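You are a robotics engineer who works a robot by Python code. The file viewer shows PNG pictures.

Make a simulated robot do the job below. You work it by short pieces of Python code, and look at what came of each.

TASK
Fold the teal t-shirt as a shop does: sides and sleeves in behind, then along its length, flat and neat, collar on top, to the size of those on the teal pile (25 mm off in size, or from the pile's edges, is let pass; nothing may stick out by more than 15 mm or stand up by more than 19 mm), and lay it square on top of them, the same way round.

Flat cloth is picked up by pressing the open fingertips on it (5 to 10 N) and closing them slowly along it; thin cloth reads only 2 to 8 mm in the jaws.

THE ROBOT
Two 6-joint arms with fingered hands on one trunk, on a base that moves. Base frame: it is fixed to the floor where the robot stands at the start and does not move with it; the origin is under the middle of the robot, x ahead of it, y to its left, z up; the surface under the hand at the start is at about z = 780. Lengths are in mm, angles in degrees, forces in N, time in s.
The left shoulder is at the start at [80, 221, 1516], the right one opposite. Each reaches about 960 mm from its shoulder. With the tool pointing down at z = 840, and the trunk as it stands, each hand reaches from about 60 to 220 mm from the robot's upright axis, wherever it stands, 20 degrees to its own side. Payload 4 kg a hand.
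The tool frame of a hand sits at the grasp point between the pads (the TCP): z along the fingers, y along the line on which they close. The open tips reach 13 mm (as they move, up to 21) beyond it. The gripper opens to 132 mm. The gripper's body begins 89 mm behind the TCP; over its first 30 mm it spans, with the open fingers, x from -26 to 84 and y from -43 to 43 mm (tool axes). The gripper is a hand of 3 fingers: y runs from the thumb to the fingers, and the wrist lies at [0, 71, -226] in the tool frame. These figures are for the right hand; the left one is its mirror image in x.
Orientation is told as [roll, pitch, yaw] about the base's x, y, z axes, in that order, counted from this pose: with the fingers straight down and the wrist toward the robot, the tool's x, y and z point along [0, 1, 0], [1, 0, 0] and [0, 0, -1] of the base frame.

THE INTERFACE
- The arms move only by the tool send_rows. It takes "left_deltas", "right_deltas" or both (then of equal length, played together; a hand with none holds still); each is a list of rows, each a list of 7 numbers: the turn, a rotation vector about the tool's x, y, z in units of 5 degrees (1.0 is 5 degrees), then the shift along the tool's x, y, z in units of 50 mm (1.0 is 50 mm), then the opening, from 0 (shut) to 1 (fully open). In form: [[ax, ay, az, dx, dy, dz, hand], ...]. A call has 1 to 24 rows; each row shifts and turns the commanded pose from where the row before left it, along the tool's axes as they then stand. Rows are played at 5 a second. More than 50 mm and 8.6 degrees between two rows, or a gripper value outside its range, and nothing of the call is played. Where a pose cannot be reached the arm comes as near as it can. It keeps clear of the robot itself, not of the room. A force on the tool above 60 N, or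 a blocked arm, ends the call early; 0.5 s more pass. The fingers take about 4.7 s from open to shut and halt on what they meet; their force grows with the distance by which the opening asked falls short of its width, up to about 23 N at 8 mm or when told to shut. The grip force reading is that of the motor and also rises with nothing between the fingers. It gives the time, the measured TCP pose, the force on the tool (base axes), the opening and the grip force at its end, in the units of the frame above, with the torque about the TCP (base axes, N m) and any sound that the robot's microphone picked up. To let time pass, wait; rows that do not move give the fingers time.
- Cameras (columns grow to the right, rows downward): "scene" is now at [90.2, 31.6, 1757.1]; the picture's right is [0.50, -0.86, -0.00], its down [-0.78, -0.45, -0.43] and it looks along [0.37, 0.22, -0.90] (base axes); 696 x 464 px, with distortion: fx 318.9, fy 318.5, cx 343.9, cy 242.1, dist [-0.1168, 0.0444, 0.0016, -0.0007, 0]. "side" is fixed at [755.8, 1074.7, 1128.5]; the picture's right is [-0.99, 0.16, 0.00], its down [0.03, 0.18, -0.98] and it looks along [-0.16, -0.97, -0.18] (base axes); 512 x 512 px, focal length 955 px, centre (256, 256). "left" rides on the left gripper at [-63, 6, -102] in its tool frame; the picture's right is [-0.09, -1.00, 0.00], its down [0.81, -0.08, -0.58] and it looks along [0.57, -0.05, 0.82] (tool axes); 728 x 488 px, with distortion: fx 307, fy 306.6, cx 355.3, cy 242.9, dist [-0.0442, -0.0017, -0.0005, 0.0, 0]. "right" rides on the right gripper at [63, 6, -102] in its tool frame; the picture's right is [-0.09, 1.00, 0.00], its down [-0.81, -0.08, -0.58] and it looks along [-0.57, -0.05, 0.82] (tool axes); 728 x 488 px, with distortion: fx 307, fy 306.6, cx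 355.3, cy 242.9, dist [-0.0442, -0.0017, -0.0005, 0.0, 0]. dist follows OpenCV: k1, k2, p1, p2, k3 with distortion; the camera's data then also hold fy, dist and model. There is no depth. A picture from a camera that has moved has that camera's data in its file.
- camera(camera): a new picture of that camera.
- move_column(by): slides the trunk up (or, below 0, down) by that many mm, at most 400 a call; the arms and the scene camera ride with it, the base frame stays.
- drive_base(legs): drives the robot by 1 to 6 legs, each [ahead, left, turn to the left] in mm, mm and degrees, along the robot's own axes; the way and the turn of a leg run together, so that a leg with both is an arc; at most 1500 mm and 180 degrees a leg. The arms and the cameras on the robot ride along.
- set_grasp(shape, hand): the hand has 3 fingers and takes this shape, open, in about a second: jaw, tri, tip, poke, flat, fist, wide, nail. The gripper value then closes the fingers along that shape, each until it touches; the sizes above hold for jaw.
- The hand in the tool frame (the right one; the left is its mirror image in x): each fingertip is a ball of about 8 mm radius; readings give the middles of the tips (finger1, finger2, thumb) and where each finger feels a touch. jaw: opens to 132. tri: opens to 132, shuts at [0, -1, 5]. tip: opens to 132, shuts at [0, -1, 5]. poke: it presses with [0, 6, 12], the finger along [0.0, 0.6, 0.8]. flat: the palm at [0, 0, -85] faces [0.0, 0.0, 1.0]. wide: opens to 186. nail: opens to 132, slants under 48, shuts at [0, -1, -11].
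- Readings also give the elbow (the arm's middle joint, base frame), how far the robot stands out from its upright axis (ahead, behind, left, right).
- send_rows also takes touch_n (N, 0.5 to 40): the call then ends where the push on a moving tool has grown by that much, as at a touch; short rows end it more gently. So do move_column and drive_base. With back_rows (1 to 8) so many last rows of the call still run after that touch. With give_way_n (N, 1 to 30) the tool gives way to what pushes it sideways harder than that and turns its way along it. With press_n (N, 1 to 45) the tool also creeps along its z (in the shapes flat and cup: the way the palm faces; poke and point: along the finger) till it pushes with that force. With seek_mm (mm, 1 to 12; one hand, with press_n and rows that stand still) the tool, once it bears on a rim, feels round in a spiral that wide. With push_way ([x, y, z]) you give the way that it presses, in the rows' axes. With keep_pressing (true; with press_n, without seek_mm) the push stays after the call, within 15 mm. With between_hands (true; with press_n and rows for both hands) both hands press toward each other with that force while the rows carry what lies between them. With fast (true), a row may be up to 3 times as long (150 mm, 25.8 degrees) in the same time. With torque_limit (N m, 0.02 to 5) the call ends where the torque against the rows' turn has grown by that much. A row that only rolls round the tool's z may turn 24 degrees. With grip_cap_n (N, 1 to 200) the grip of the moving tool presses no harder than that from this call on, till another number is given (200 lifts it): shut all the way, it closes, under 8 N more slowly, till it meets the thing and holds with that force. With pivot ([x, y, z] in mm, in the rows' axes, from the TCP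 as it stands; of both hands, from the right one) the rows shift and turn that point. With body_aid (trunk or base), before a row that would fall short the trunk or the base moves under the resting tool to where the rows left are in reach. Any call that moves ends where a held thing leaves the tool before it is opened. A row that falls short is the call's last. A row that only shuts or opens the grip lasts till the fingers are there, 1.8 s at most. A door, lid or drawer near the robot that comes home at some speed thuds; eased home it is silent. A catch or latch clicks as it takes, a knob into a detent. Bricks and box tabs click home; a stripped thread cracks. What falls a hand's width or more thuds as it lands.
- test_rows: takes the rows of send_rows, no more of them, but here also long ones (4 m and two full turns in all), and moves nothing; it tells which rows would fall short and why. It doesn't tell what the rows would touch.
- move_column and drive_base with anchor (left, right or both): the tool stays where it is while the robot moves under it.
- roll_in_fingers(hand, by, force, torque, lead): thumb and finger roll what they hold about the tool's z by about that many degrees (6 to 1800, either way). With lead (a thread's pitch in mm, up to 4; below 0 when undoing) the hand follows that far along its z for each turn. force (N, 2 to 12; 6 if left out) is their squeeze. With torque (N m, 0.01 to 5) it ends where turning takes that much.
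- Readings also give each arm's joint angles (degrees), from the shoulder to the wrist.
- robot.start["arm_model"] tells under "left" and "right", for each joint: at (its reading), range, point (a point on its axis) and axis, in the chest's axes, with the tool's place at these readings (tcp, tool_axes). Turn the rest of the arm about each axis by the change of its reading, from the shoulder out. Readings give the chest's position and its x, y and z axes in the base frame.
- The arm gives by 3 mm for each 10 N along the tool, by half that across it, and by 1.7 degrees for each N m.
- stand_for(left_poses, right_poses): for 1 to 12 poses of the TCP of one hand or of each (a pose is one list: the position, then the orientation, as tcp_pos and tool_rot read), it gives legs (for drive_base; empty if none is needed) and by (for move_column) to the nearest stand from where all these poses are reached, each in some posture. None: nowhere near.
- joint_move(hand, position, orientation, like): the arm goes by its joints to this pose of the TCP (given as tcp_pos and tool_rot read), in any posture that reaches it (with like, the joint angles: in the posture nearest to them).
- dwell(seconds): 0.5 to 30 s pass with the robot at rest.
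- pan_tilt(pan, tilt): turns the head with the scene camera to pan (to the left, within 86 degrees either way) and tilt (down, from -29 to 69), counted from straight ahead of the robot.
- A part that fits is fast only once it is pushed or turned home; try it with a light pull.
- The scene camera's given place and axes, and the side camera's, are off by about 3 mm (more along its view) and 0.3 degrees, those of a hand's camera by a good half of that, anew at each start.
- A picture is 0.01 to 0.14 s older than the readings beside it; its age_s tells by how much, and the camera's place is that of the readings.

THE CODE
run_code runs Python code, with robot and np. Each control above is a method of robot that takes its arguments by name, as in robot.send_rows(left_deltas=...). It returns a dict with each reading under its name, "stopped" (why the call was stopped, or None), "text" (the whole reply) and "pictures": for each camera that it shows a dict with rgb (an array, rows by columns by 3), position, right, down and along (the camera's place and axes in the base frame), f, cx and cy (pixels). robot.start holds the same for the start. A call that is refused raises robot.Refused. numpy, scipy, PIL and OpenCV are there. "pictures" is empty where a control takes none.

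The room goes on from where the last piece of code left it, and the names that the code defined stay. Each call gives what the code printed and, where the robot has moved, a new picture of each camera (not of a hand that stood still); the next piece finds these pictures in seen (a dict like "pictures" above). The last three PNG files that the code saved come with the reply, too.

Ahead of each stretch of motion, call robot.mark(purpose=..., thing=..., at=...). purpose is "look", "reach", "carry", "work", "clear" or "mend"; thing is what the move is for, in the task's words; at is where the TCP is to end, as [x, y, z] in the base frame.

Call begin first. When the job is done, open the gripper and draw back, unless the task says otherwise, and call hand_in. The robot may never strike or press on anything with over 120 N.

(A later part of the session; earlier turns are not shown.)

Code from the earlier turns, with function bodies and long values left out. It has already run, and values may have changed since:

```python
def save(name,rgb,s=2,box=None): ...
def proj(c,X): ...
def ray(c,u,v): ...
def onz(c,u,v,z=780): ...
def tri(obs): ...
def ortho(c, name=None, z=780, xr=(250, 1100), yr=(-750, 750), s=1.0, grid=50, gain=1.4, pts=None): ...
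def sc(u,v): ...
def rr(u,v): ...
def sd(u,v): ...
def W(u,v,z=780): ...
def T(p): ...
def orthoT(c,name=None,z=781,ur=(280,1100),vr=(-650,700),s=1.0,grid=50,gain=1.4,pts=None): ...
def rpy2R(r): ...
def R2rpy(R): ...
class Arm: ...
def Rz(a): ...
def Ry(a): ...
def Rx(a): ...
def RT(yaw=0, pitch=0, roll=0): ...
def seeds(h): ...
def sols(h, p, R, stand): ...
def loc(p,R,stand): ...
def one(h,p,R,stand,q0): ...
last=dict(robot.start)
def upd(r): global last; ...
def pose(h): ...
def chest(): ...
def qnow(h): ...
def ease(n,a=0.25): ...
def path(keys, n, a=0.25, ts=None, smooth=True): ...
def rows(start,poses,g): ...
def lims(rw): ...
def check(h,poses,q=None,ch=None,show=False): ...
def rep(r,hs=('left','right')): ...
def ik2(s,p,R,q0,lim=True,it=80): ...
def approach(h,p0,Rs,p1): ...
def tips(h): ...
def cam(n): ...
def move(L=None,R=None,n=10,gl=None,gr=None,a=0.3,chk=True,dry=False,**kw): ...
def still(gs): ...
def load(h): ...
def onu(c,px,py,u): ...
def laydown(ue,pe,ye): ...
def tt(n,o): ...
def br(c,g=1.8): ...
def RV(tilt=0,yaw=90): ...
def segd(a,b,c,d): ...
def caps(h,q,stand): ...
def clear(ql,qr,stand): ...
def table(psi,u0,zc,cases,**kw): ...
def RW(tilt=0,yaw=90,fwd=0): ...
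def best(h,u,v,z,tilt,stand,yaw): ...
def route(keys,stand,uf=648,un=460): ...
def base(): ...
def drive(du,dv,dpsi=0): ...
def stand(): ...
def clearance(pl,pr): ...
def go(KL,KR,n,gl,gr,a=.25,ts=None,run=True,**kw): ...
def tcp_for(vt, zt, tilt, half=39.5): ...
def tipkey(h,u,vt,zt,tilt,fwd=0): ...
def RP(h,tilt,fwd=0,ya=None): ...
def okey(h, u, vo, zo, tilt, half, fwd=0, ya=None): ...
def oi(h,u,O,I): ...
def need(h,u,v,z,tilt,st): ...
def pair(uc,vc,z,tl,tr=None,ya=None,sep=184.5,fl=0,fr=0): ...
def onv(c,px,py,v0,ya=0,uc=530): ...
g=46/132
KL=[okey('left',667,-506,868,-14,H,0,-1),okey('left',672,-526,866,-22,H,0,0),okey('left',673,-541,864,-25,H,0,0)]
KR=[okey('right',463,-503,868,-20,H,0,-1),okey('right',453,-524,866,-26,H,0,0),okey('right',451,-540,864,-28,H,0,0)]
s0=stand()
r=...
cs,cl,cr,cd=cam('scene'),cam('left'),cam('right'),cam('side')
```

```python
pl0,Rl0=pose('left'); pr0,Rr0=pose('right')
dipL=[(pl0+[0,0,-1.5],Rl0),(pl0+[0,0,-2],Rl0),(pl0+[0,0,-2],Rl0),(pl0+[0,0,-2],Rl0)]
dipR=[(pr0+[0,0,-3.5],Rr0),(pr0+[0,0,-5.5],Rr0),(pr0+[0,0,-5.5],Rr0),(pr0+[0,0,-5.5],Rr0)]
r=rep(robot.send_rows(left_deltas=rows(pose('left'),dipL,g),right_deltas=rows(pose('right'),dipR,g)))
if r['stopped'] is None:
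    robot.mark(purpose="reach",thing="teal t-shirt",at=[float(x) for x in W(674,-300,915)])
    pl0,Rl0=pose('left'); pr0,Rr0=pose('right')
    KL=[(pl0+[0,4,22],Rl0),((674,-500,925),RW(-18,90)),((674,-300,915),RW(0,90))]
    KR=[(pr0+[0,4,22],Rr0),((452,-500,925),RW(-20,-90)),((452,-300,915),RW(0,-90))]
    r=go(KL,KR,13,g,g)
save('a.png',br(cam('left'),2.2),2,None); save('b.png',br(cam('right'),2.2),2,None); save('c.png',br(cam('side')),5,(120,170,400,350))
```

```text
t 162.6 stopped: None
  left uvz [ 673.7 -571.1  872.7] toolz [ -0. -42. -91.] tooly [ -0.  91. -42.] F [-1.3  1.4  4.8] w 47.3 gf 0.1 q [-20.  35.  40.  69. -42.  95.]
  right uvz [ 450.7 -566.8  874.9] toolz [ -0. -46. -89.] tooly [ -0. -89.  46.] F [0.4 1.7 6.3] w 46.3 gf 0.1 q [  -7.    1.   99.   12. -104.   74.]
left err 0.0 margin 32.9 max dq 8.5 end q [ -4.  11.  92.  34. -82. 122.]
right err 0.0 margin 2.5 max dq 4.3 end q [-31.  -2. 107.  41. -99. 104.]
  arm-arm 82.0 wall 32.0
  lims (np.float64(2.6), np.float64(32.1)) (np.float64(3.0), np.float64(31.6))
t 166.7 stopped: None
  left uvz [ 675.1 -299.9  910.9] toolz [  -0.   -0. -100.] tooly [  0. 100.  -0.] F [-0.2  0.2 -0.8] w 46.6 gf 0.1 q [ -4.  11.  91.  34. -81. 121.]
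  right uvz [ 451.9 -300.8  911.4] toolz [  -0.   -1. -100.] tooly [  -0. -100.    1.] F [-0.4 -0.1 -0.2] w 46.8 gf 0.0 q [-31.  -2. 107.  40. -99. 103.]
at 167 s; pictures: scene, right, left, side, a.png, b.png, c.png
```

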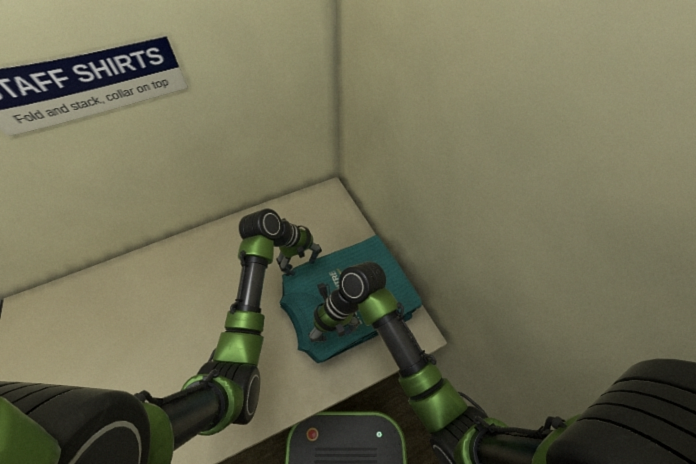

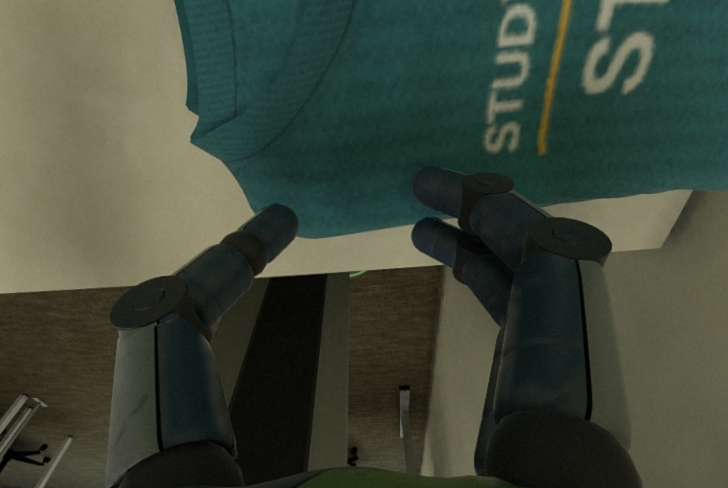

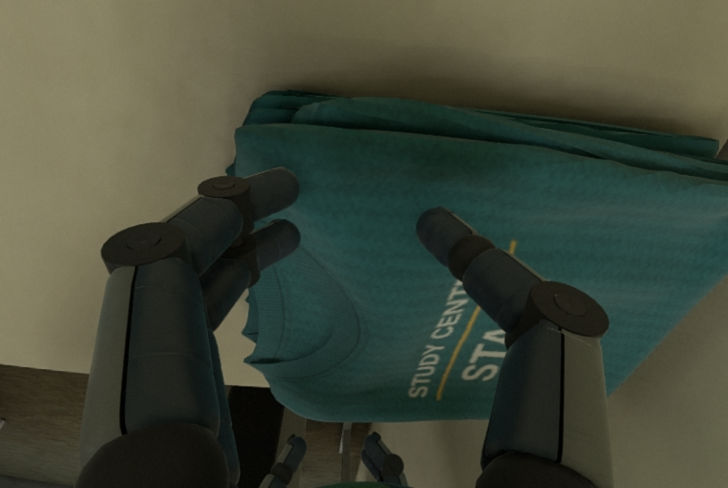

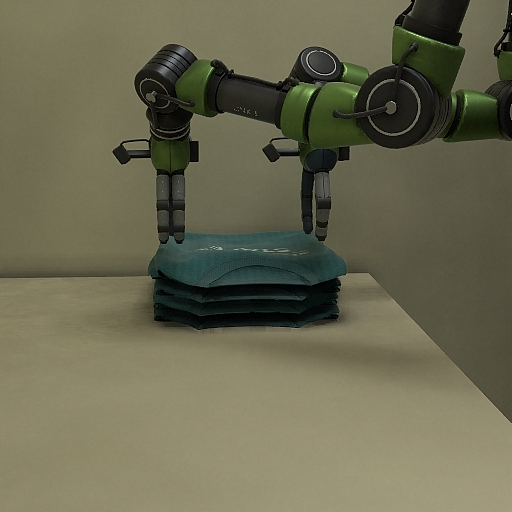

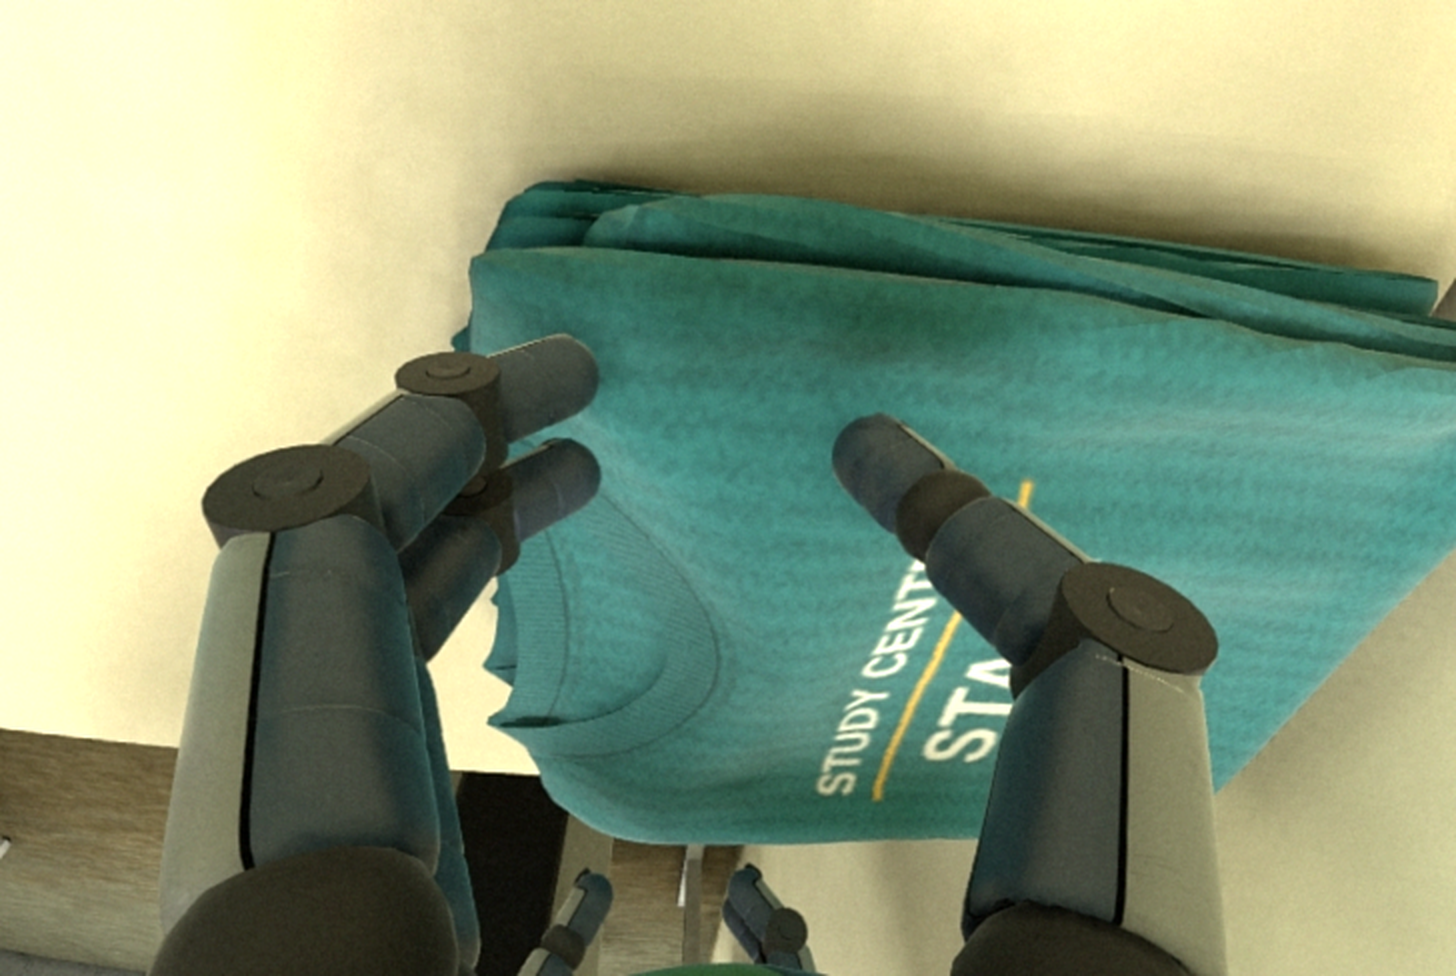

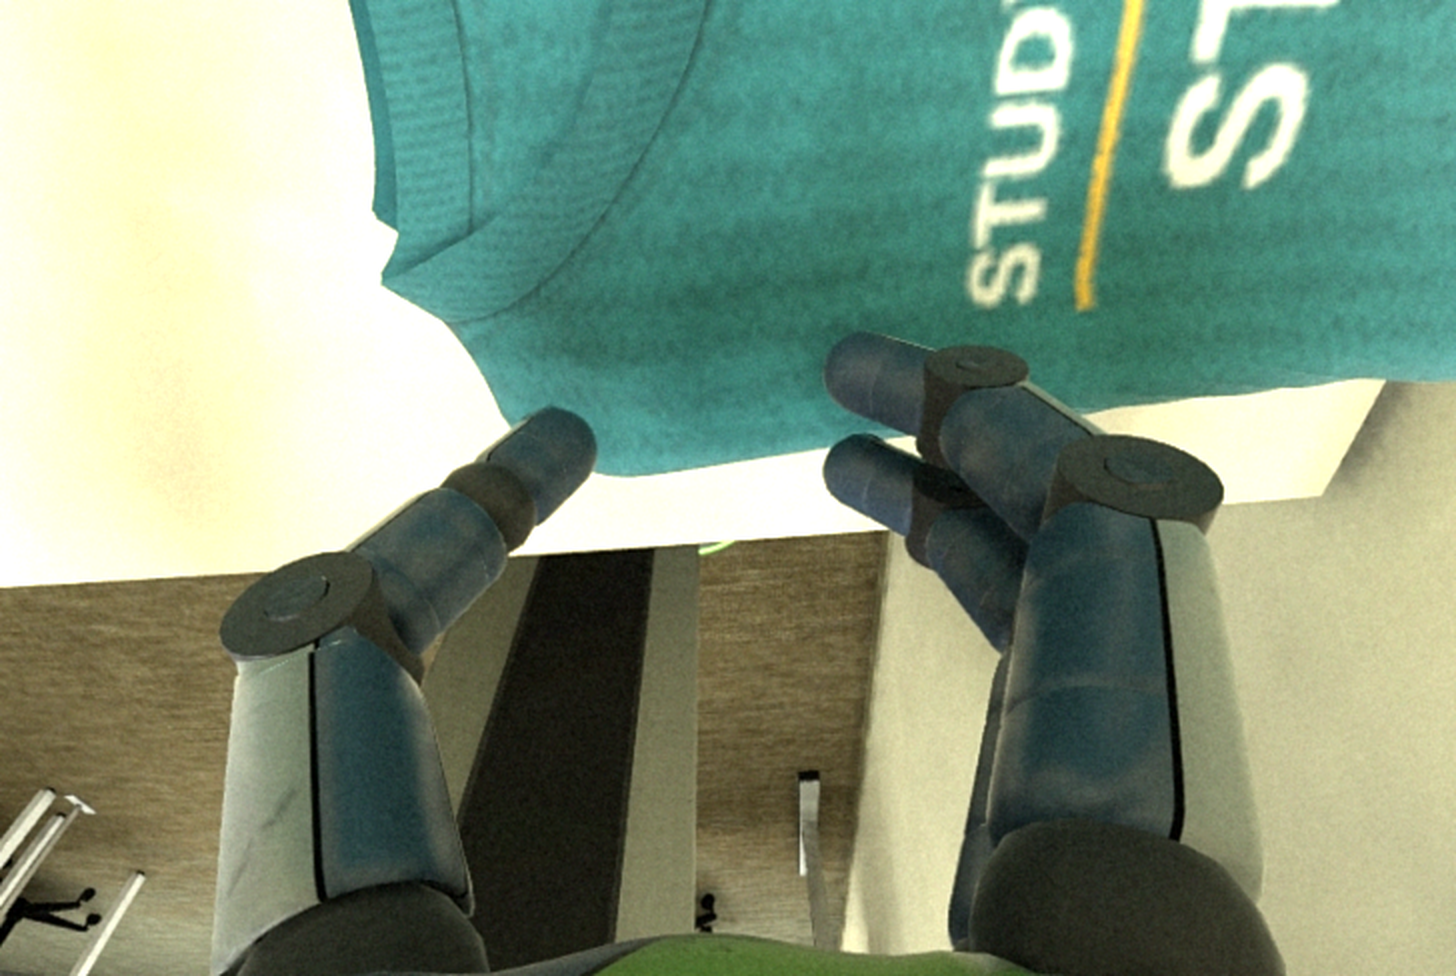

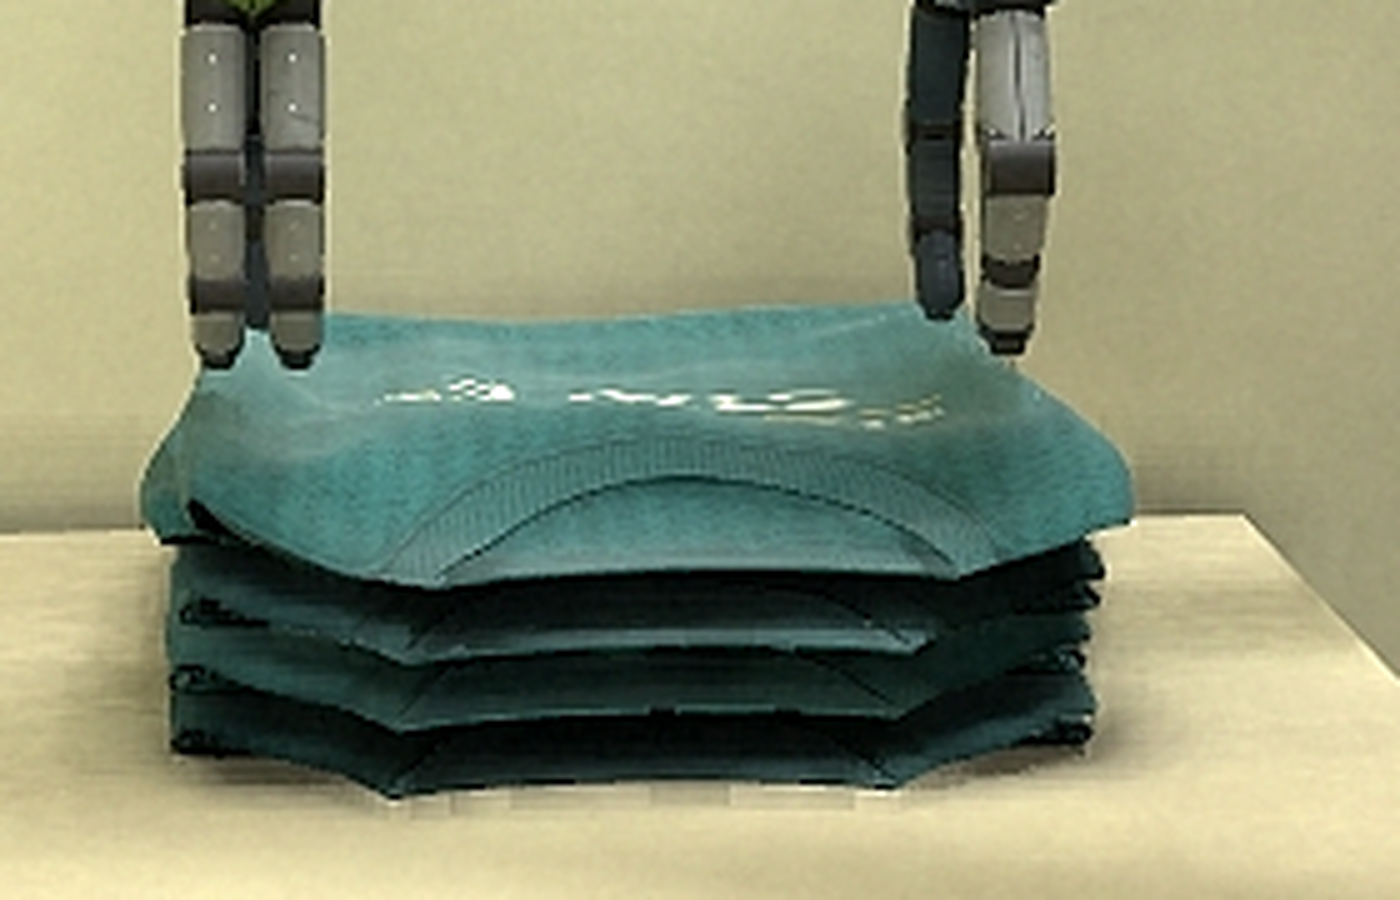

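```python
cs,cl,cr,cd=cam('scene'),cam('left'),cam('right'),cam('side'); S3=(cs,cl,cr,cd)
D=lambda x,y:(cd,120+x/5,170+y/5)
tt('near tip',[(cr,383/2,282/2),(cl,487/2,722/2),D(958,578)])
tt('pile near tip',[(cr,373/2,212/2),(cl,484/2,664/2),D(915,652)])
tt('far shoulder',[(cl,472/2,260/2),D(190,502)])
tt('hem far bulge',[(cl,720/2,196/2),D(140,495)])
tt('hem far corner',[(cl,610/2,213/2),D(165,540)])
tt('yellow near',[(cr,1087/2,308/2),(cl,877/2,798/2)])
save('a.png',br(cs),8,(265,215,435,375))
orthoT(cs,'b.png',z=855,ur=(380,760),vr=(-620,-150),s=2.4,grid=50,gain=2.4)
orthoT(cl,'c.png',z=852,ur=(380,760),vr=(-620,-150),s=2.4,grid=50,gain=2.4)
```

```text
near tip [ 473.5 -211.6  840.8] [array([ 2.2, -1.6]), array([-1.3, -1.6]), array([ 1.1, -1.2])]
pile near tip [ 487.9 -205.3  819.6] [array([3.4, 0. ]), array([-1.9, -0.7]), array([ 0.2, -0.7])]
far shoulder [ 695.4 -240.8  859.8] [array([-0.5, -5. ]), array([ 1.5, -0.4])]
hem far bulge [ 712.7 -299.8  850.3] [array([ 0.1, -3.9]), array([ 1.2, -0.2])]
hem far corner [ 704.5 -272.   841.9] [array([-0.2, -3.4]), array([ 1.1, -0.2])]
yellow near [ 453.6 -401.1  859.7] [array([2.5, 0.1]), array([-1.2, -0.6])]
at 167 s; pictures: a.png, b.png, c.png
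```

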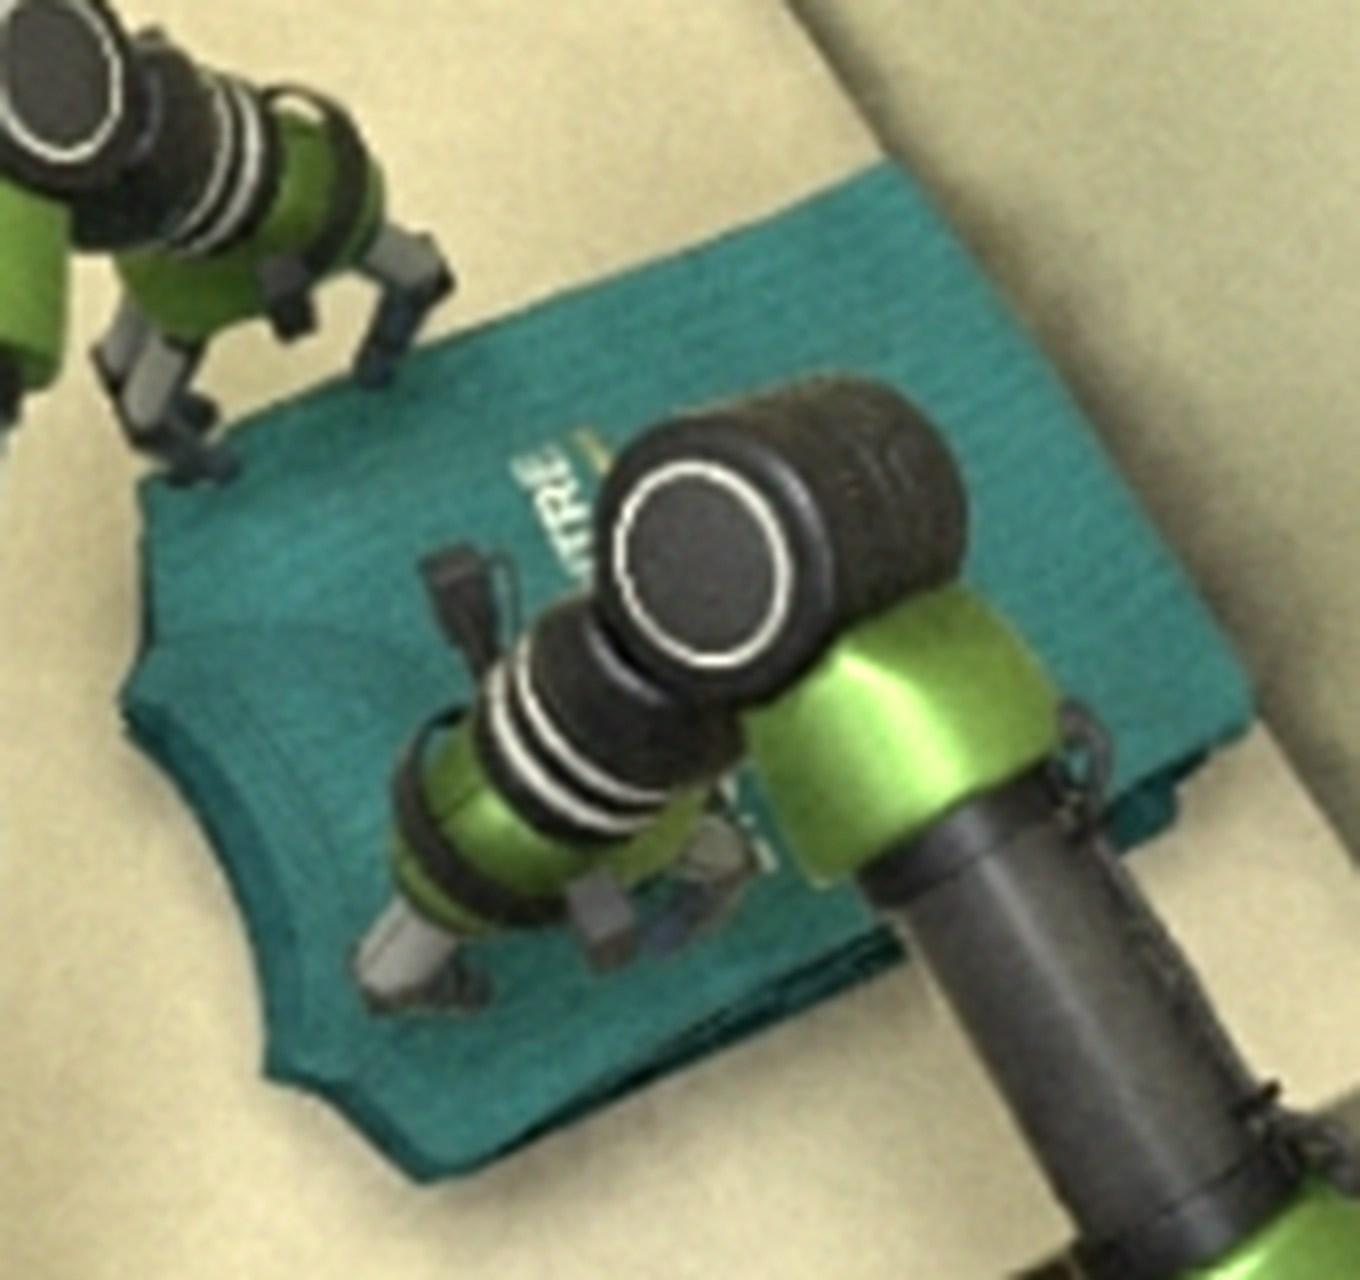

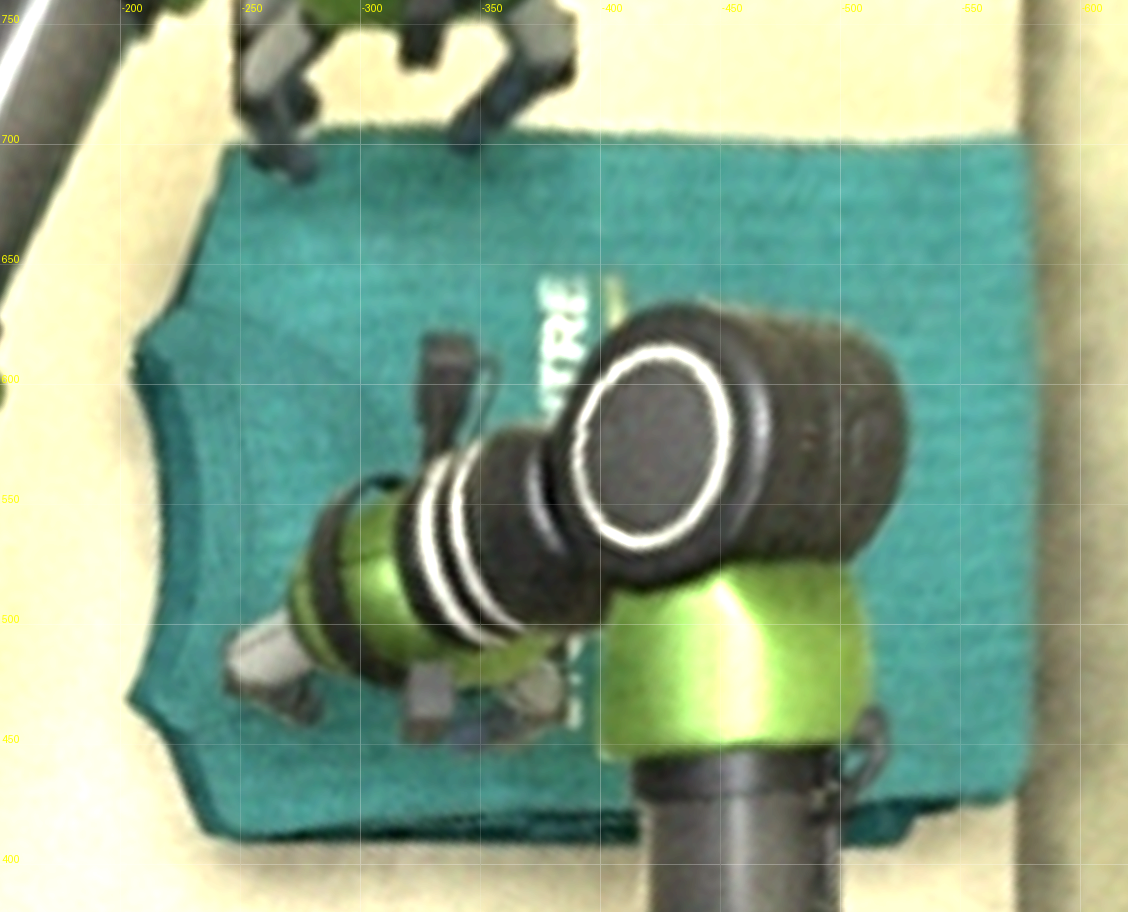

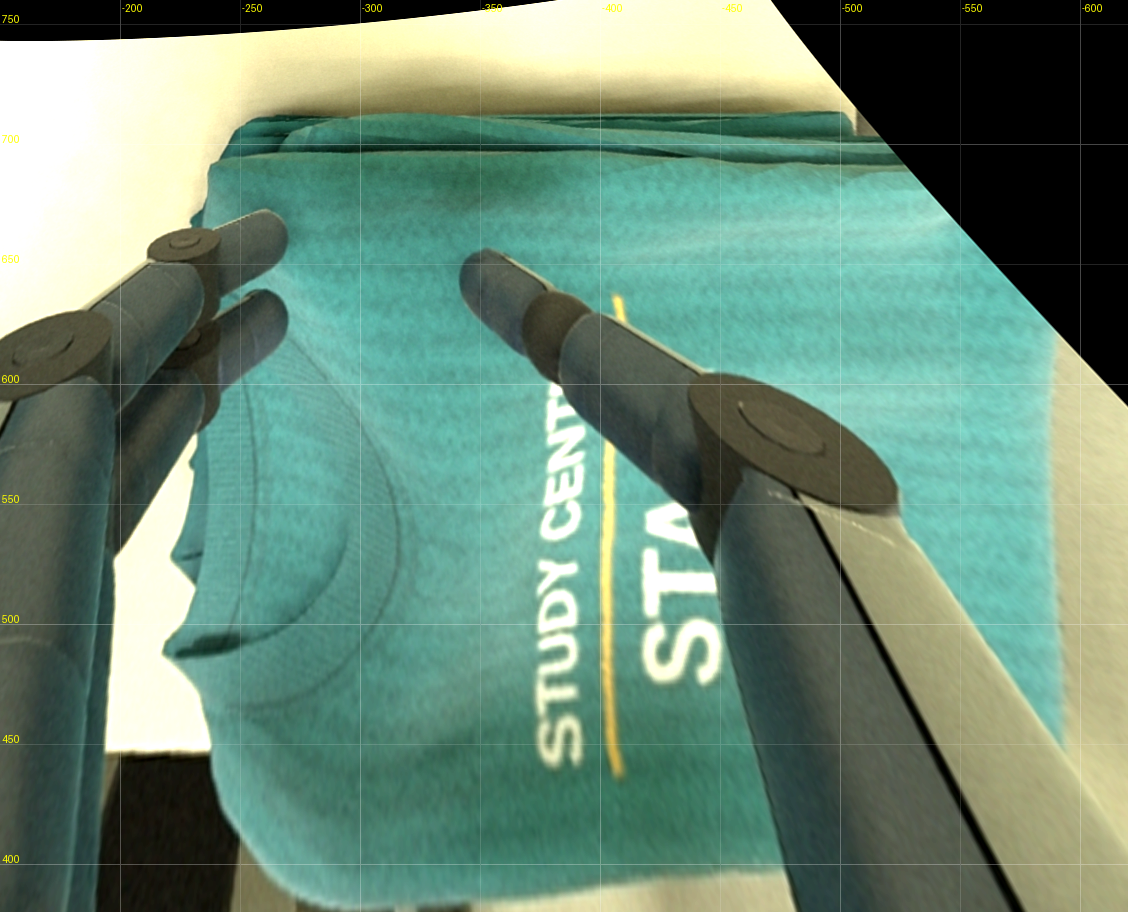

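```python
robot.mark(purpose="work",thing="teal t-shirt",at=[float(x) for x in W(684,-286,864)])
r=go([((674,-302,869),RW(0,90))],[((453,-302,869),RW(0,-90))],5,g,g,a=.35)
if r and r['stopped'] is None:
    z=[[0,0,0,0,0,0,g]]*8
    r=rep(robot.send_rows(left_deltas=z,right_deltas=z,press_n=4)); print([l for l in r['text'].split('\n') if 'touch' in l or 'press' in l or 'mean' in l])
    print(tips('left'),tips('right'))
save('c.png',br(cam('side')),5,(120,170,400,350))
```

```text
left err 0.0 margin 34.1 max dq 1.8 end q [ -4.  11.  85.  35. -76. 118.]
right err 0.0 margin 16.7 max dq 1.7 end q [-31.  -2. 100.  40. -94.  98.]
  arm-arm 81.0 wall 170.0
  lims (np.float64(0.0), np.float64(11.2)) (np.float64(0.1), np.float64(11.4))
t 168.2 stopped: None
  left uvz [ 673.4 -301.8  868.7] toolz [  -0.   -0. -100.] tooly [  0. 100.  -0.] F [-0.4  0.4 -0.2] w 46.6 gf 0.1 q [ -4.  11.  85.  35. -76. 117.]
  right uvz [ 453.3 -301.8  868.9] toolz [  -0.   -0. -100.] tooly [   0. -100.    0.] F [ 0.  -0.1  1.3] w 46.8 gf 0.1 q [-31.  -2. 100.  40. -93.  98.]
t 170.2 stopped: None
  left uvz [ 673.4 -302.4  862.1] toolz [  -0.   -0. -100.] tooly [  0. 100.  -0.] F [-1.1  0.2  3.9] w 44.4 gf 0.0 q [ -4.  11.  84.  35. -74. 116.]
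  right uvz [ 452.7 -302.   866.1] toolz [  -0.   -0. -100.] tooly [   0. -100.    0.] F [ 0.5 -0.4  1.9] w 47.0 gf 0.1 q [-31.  -2. 100.  40. -93.  98.]
['left_mean force: [-0.55, 0.46, 1.37]', 'right_mean force: [0.22, -0.23, 1.63]']
[array([ 685.7, -271.5,  857.4]), array([ 661.1, -271.9,  856.8]), array([ 673. , -333.9,  856.9])] [array([ 464.8, -332.8,  861.7]), array([ 441. , -333.2,  861.6]), array([ 453.1, -269.5,  862. ])]
at 170 s; pictures: scene, right, left, side, c.png
```

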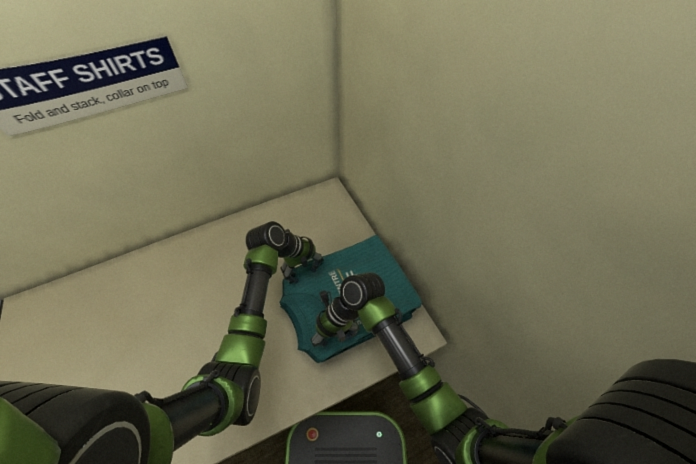

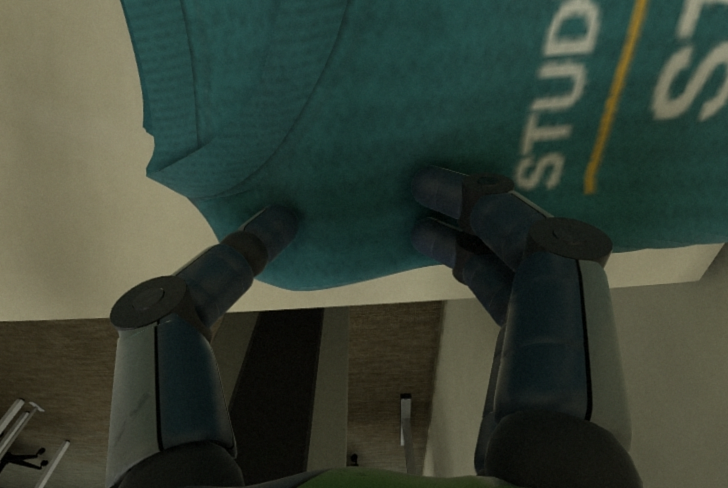

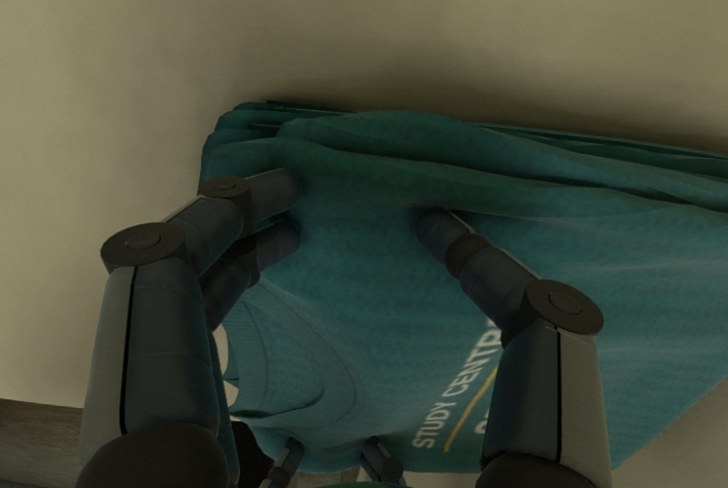

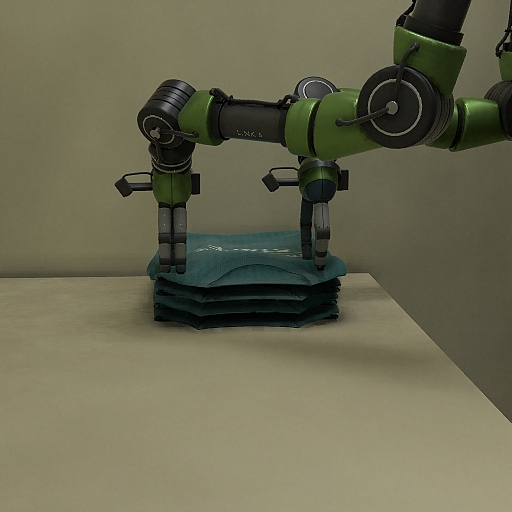

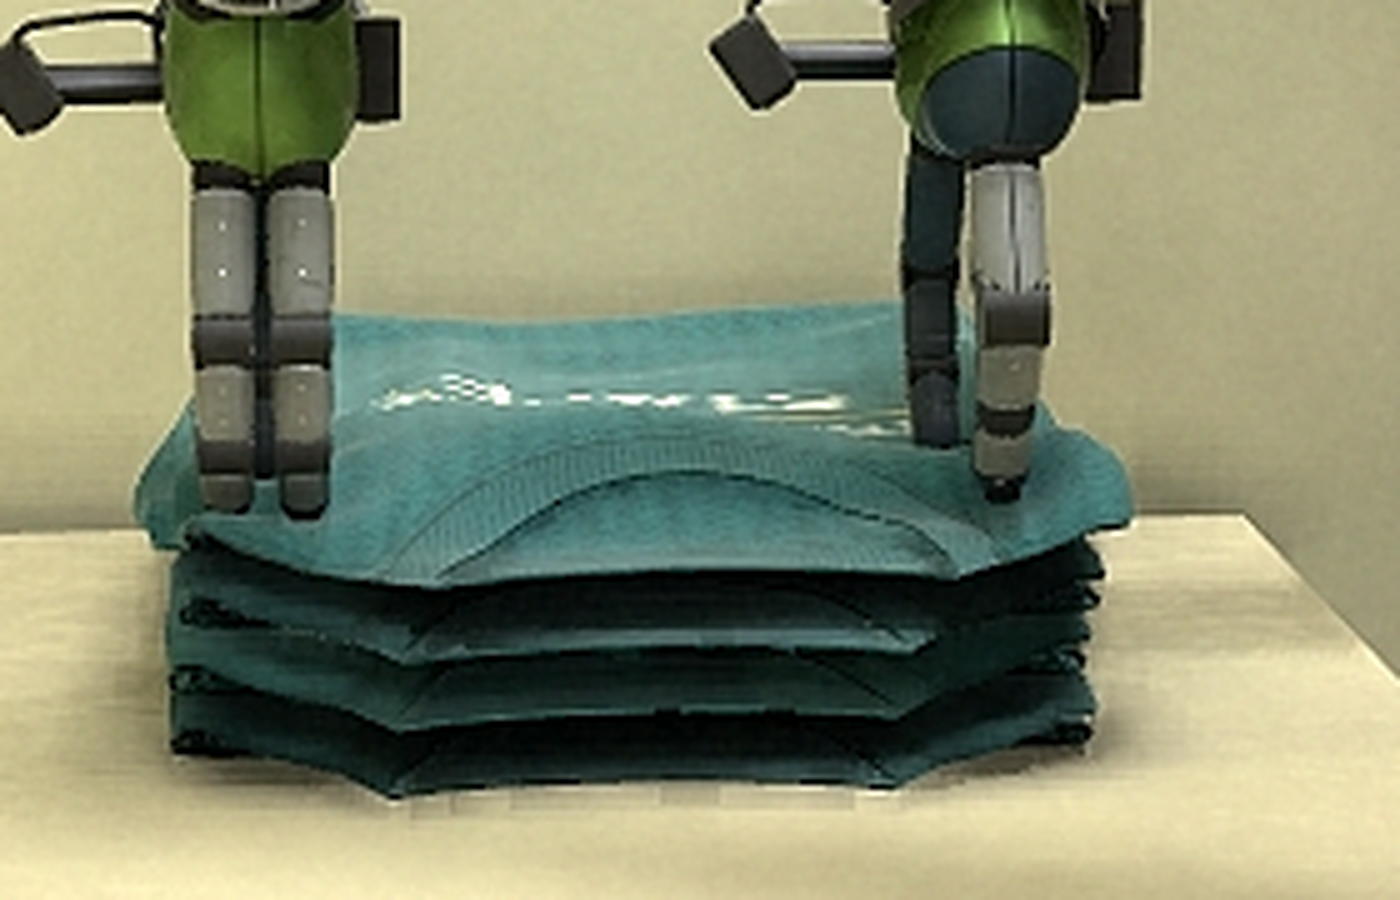

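```python
pl0,Rl0=pose('left'); pr0,Rr0=pose('right')
r=go([(pl0+[1,2,0],Rl0),(pl0+[9,17,0],Rl0)],[(pr0+[1,2,-2],Rr0),(pr0+[10,17,-2.5],Rr0)],7,g,g,a=.3)
cs,cl,cr,cd=cam('scene'),cam('left'),cam('right'),cam('side'); S4=(cs,cl,cr,cd)
save('a.png',br(cl,2.2),2,None)
orthoT(cs,'b.png',z=855,ur=(380,760),vr=(-620,-150),s=2.4,grid=50,gain=2.4)
save('c.png',br(cd),5,(120,170,400,350))
```

```text
left err 0.0 margin 38.8 max dq 0.5 end q [ -1.  11.  84.  36. -76. 115.]
right err 0.0 margin 21.9 max dq 0.5 end q [-33.  -0.  97.  40. -91. 100.]
  arm-arm 80.0 wall 170.0
  lims (np.float64(0.0), np.float64(3.5)) (np.float64(0.0), np.float64(3.9))
t 172.2 stopped: None
  left uvz [ 682.3 -285.8  861.5] toolz [  -0.   -1. -100.] tooly [  0. 100.  -1.] F [-1.2 -0.9  1.7] w 44.9 gf 0.0 q [ -1.  11.  84.  36. -76. 114.]
  right uvz [ 463.1 -285.7  863.2] toolz [  -0.   -0. -100.] tooly [   0. -100.    0.] F [-0.5 -1.8  1.7] w 46.8 gf 0.1 q [-33.  -1.  97.  40. -91.  99.]
at 172 s; pictures: scene, right, left, side, a.png, b.png, c.png
```

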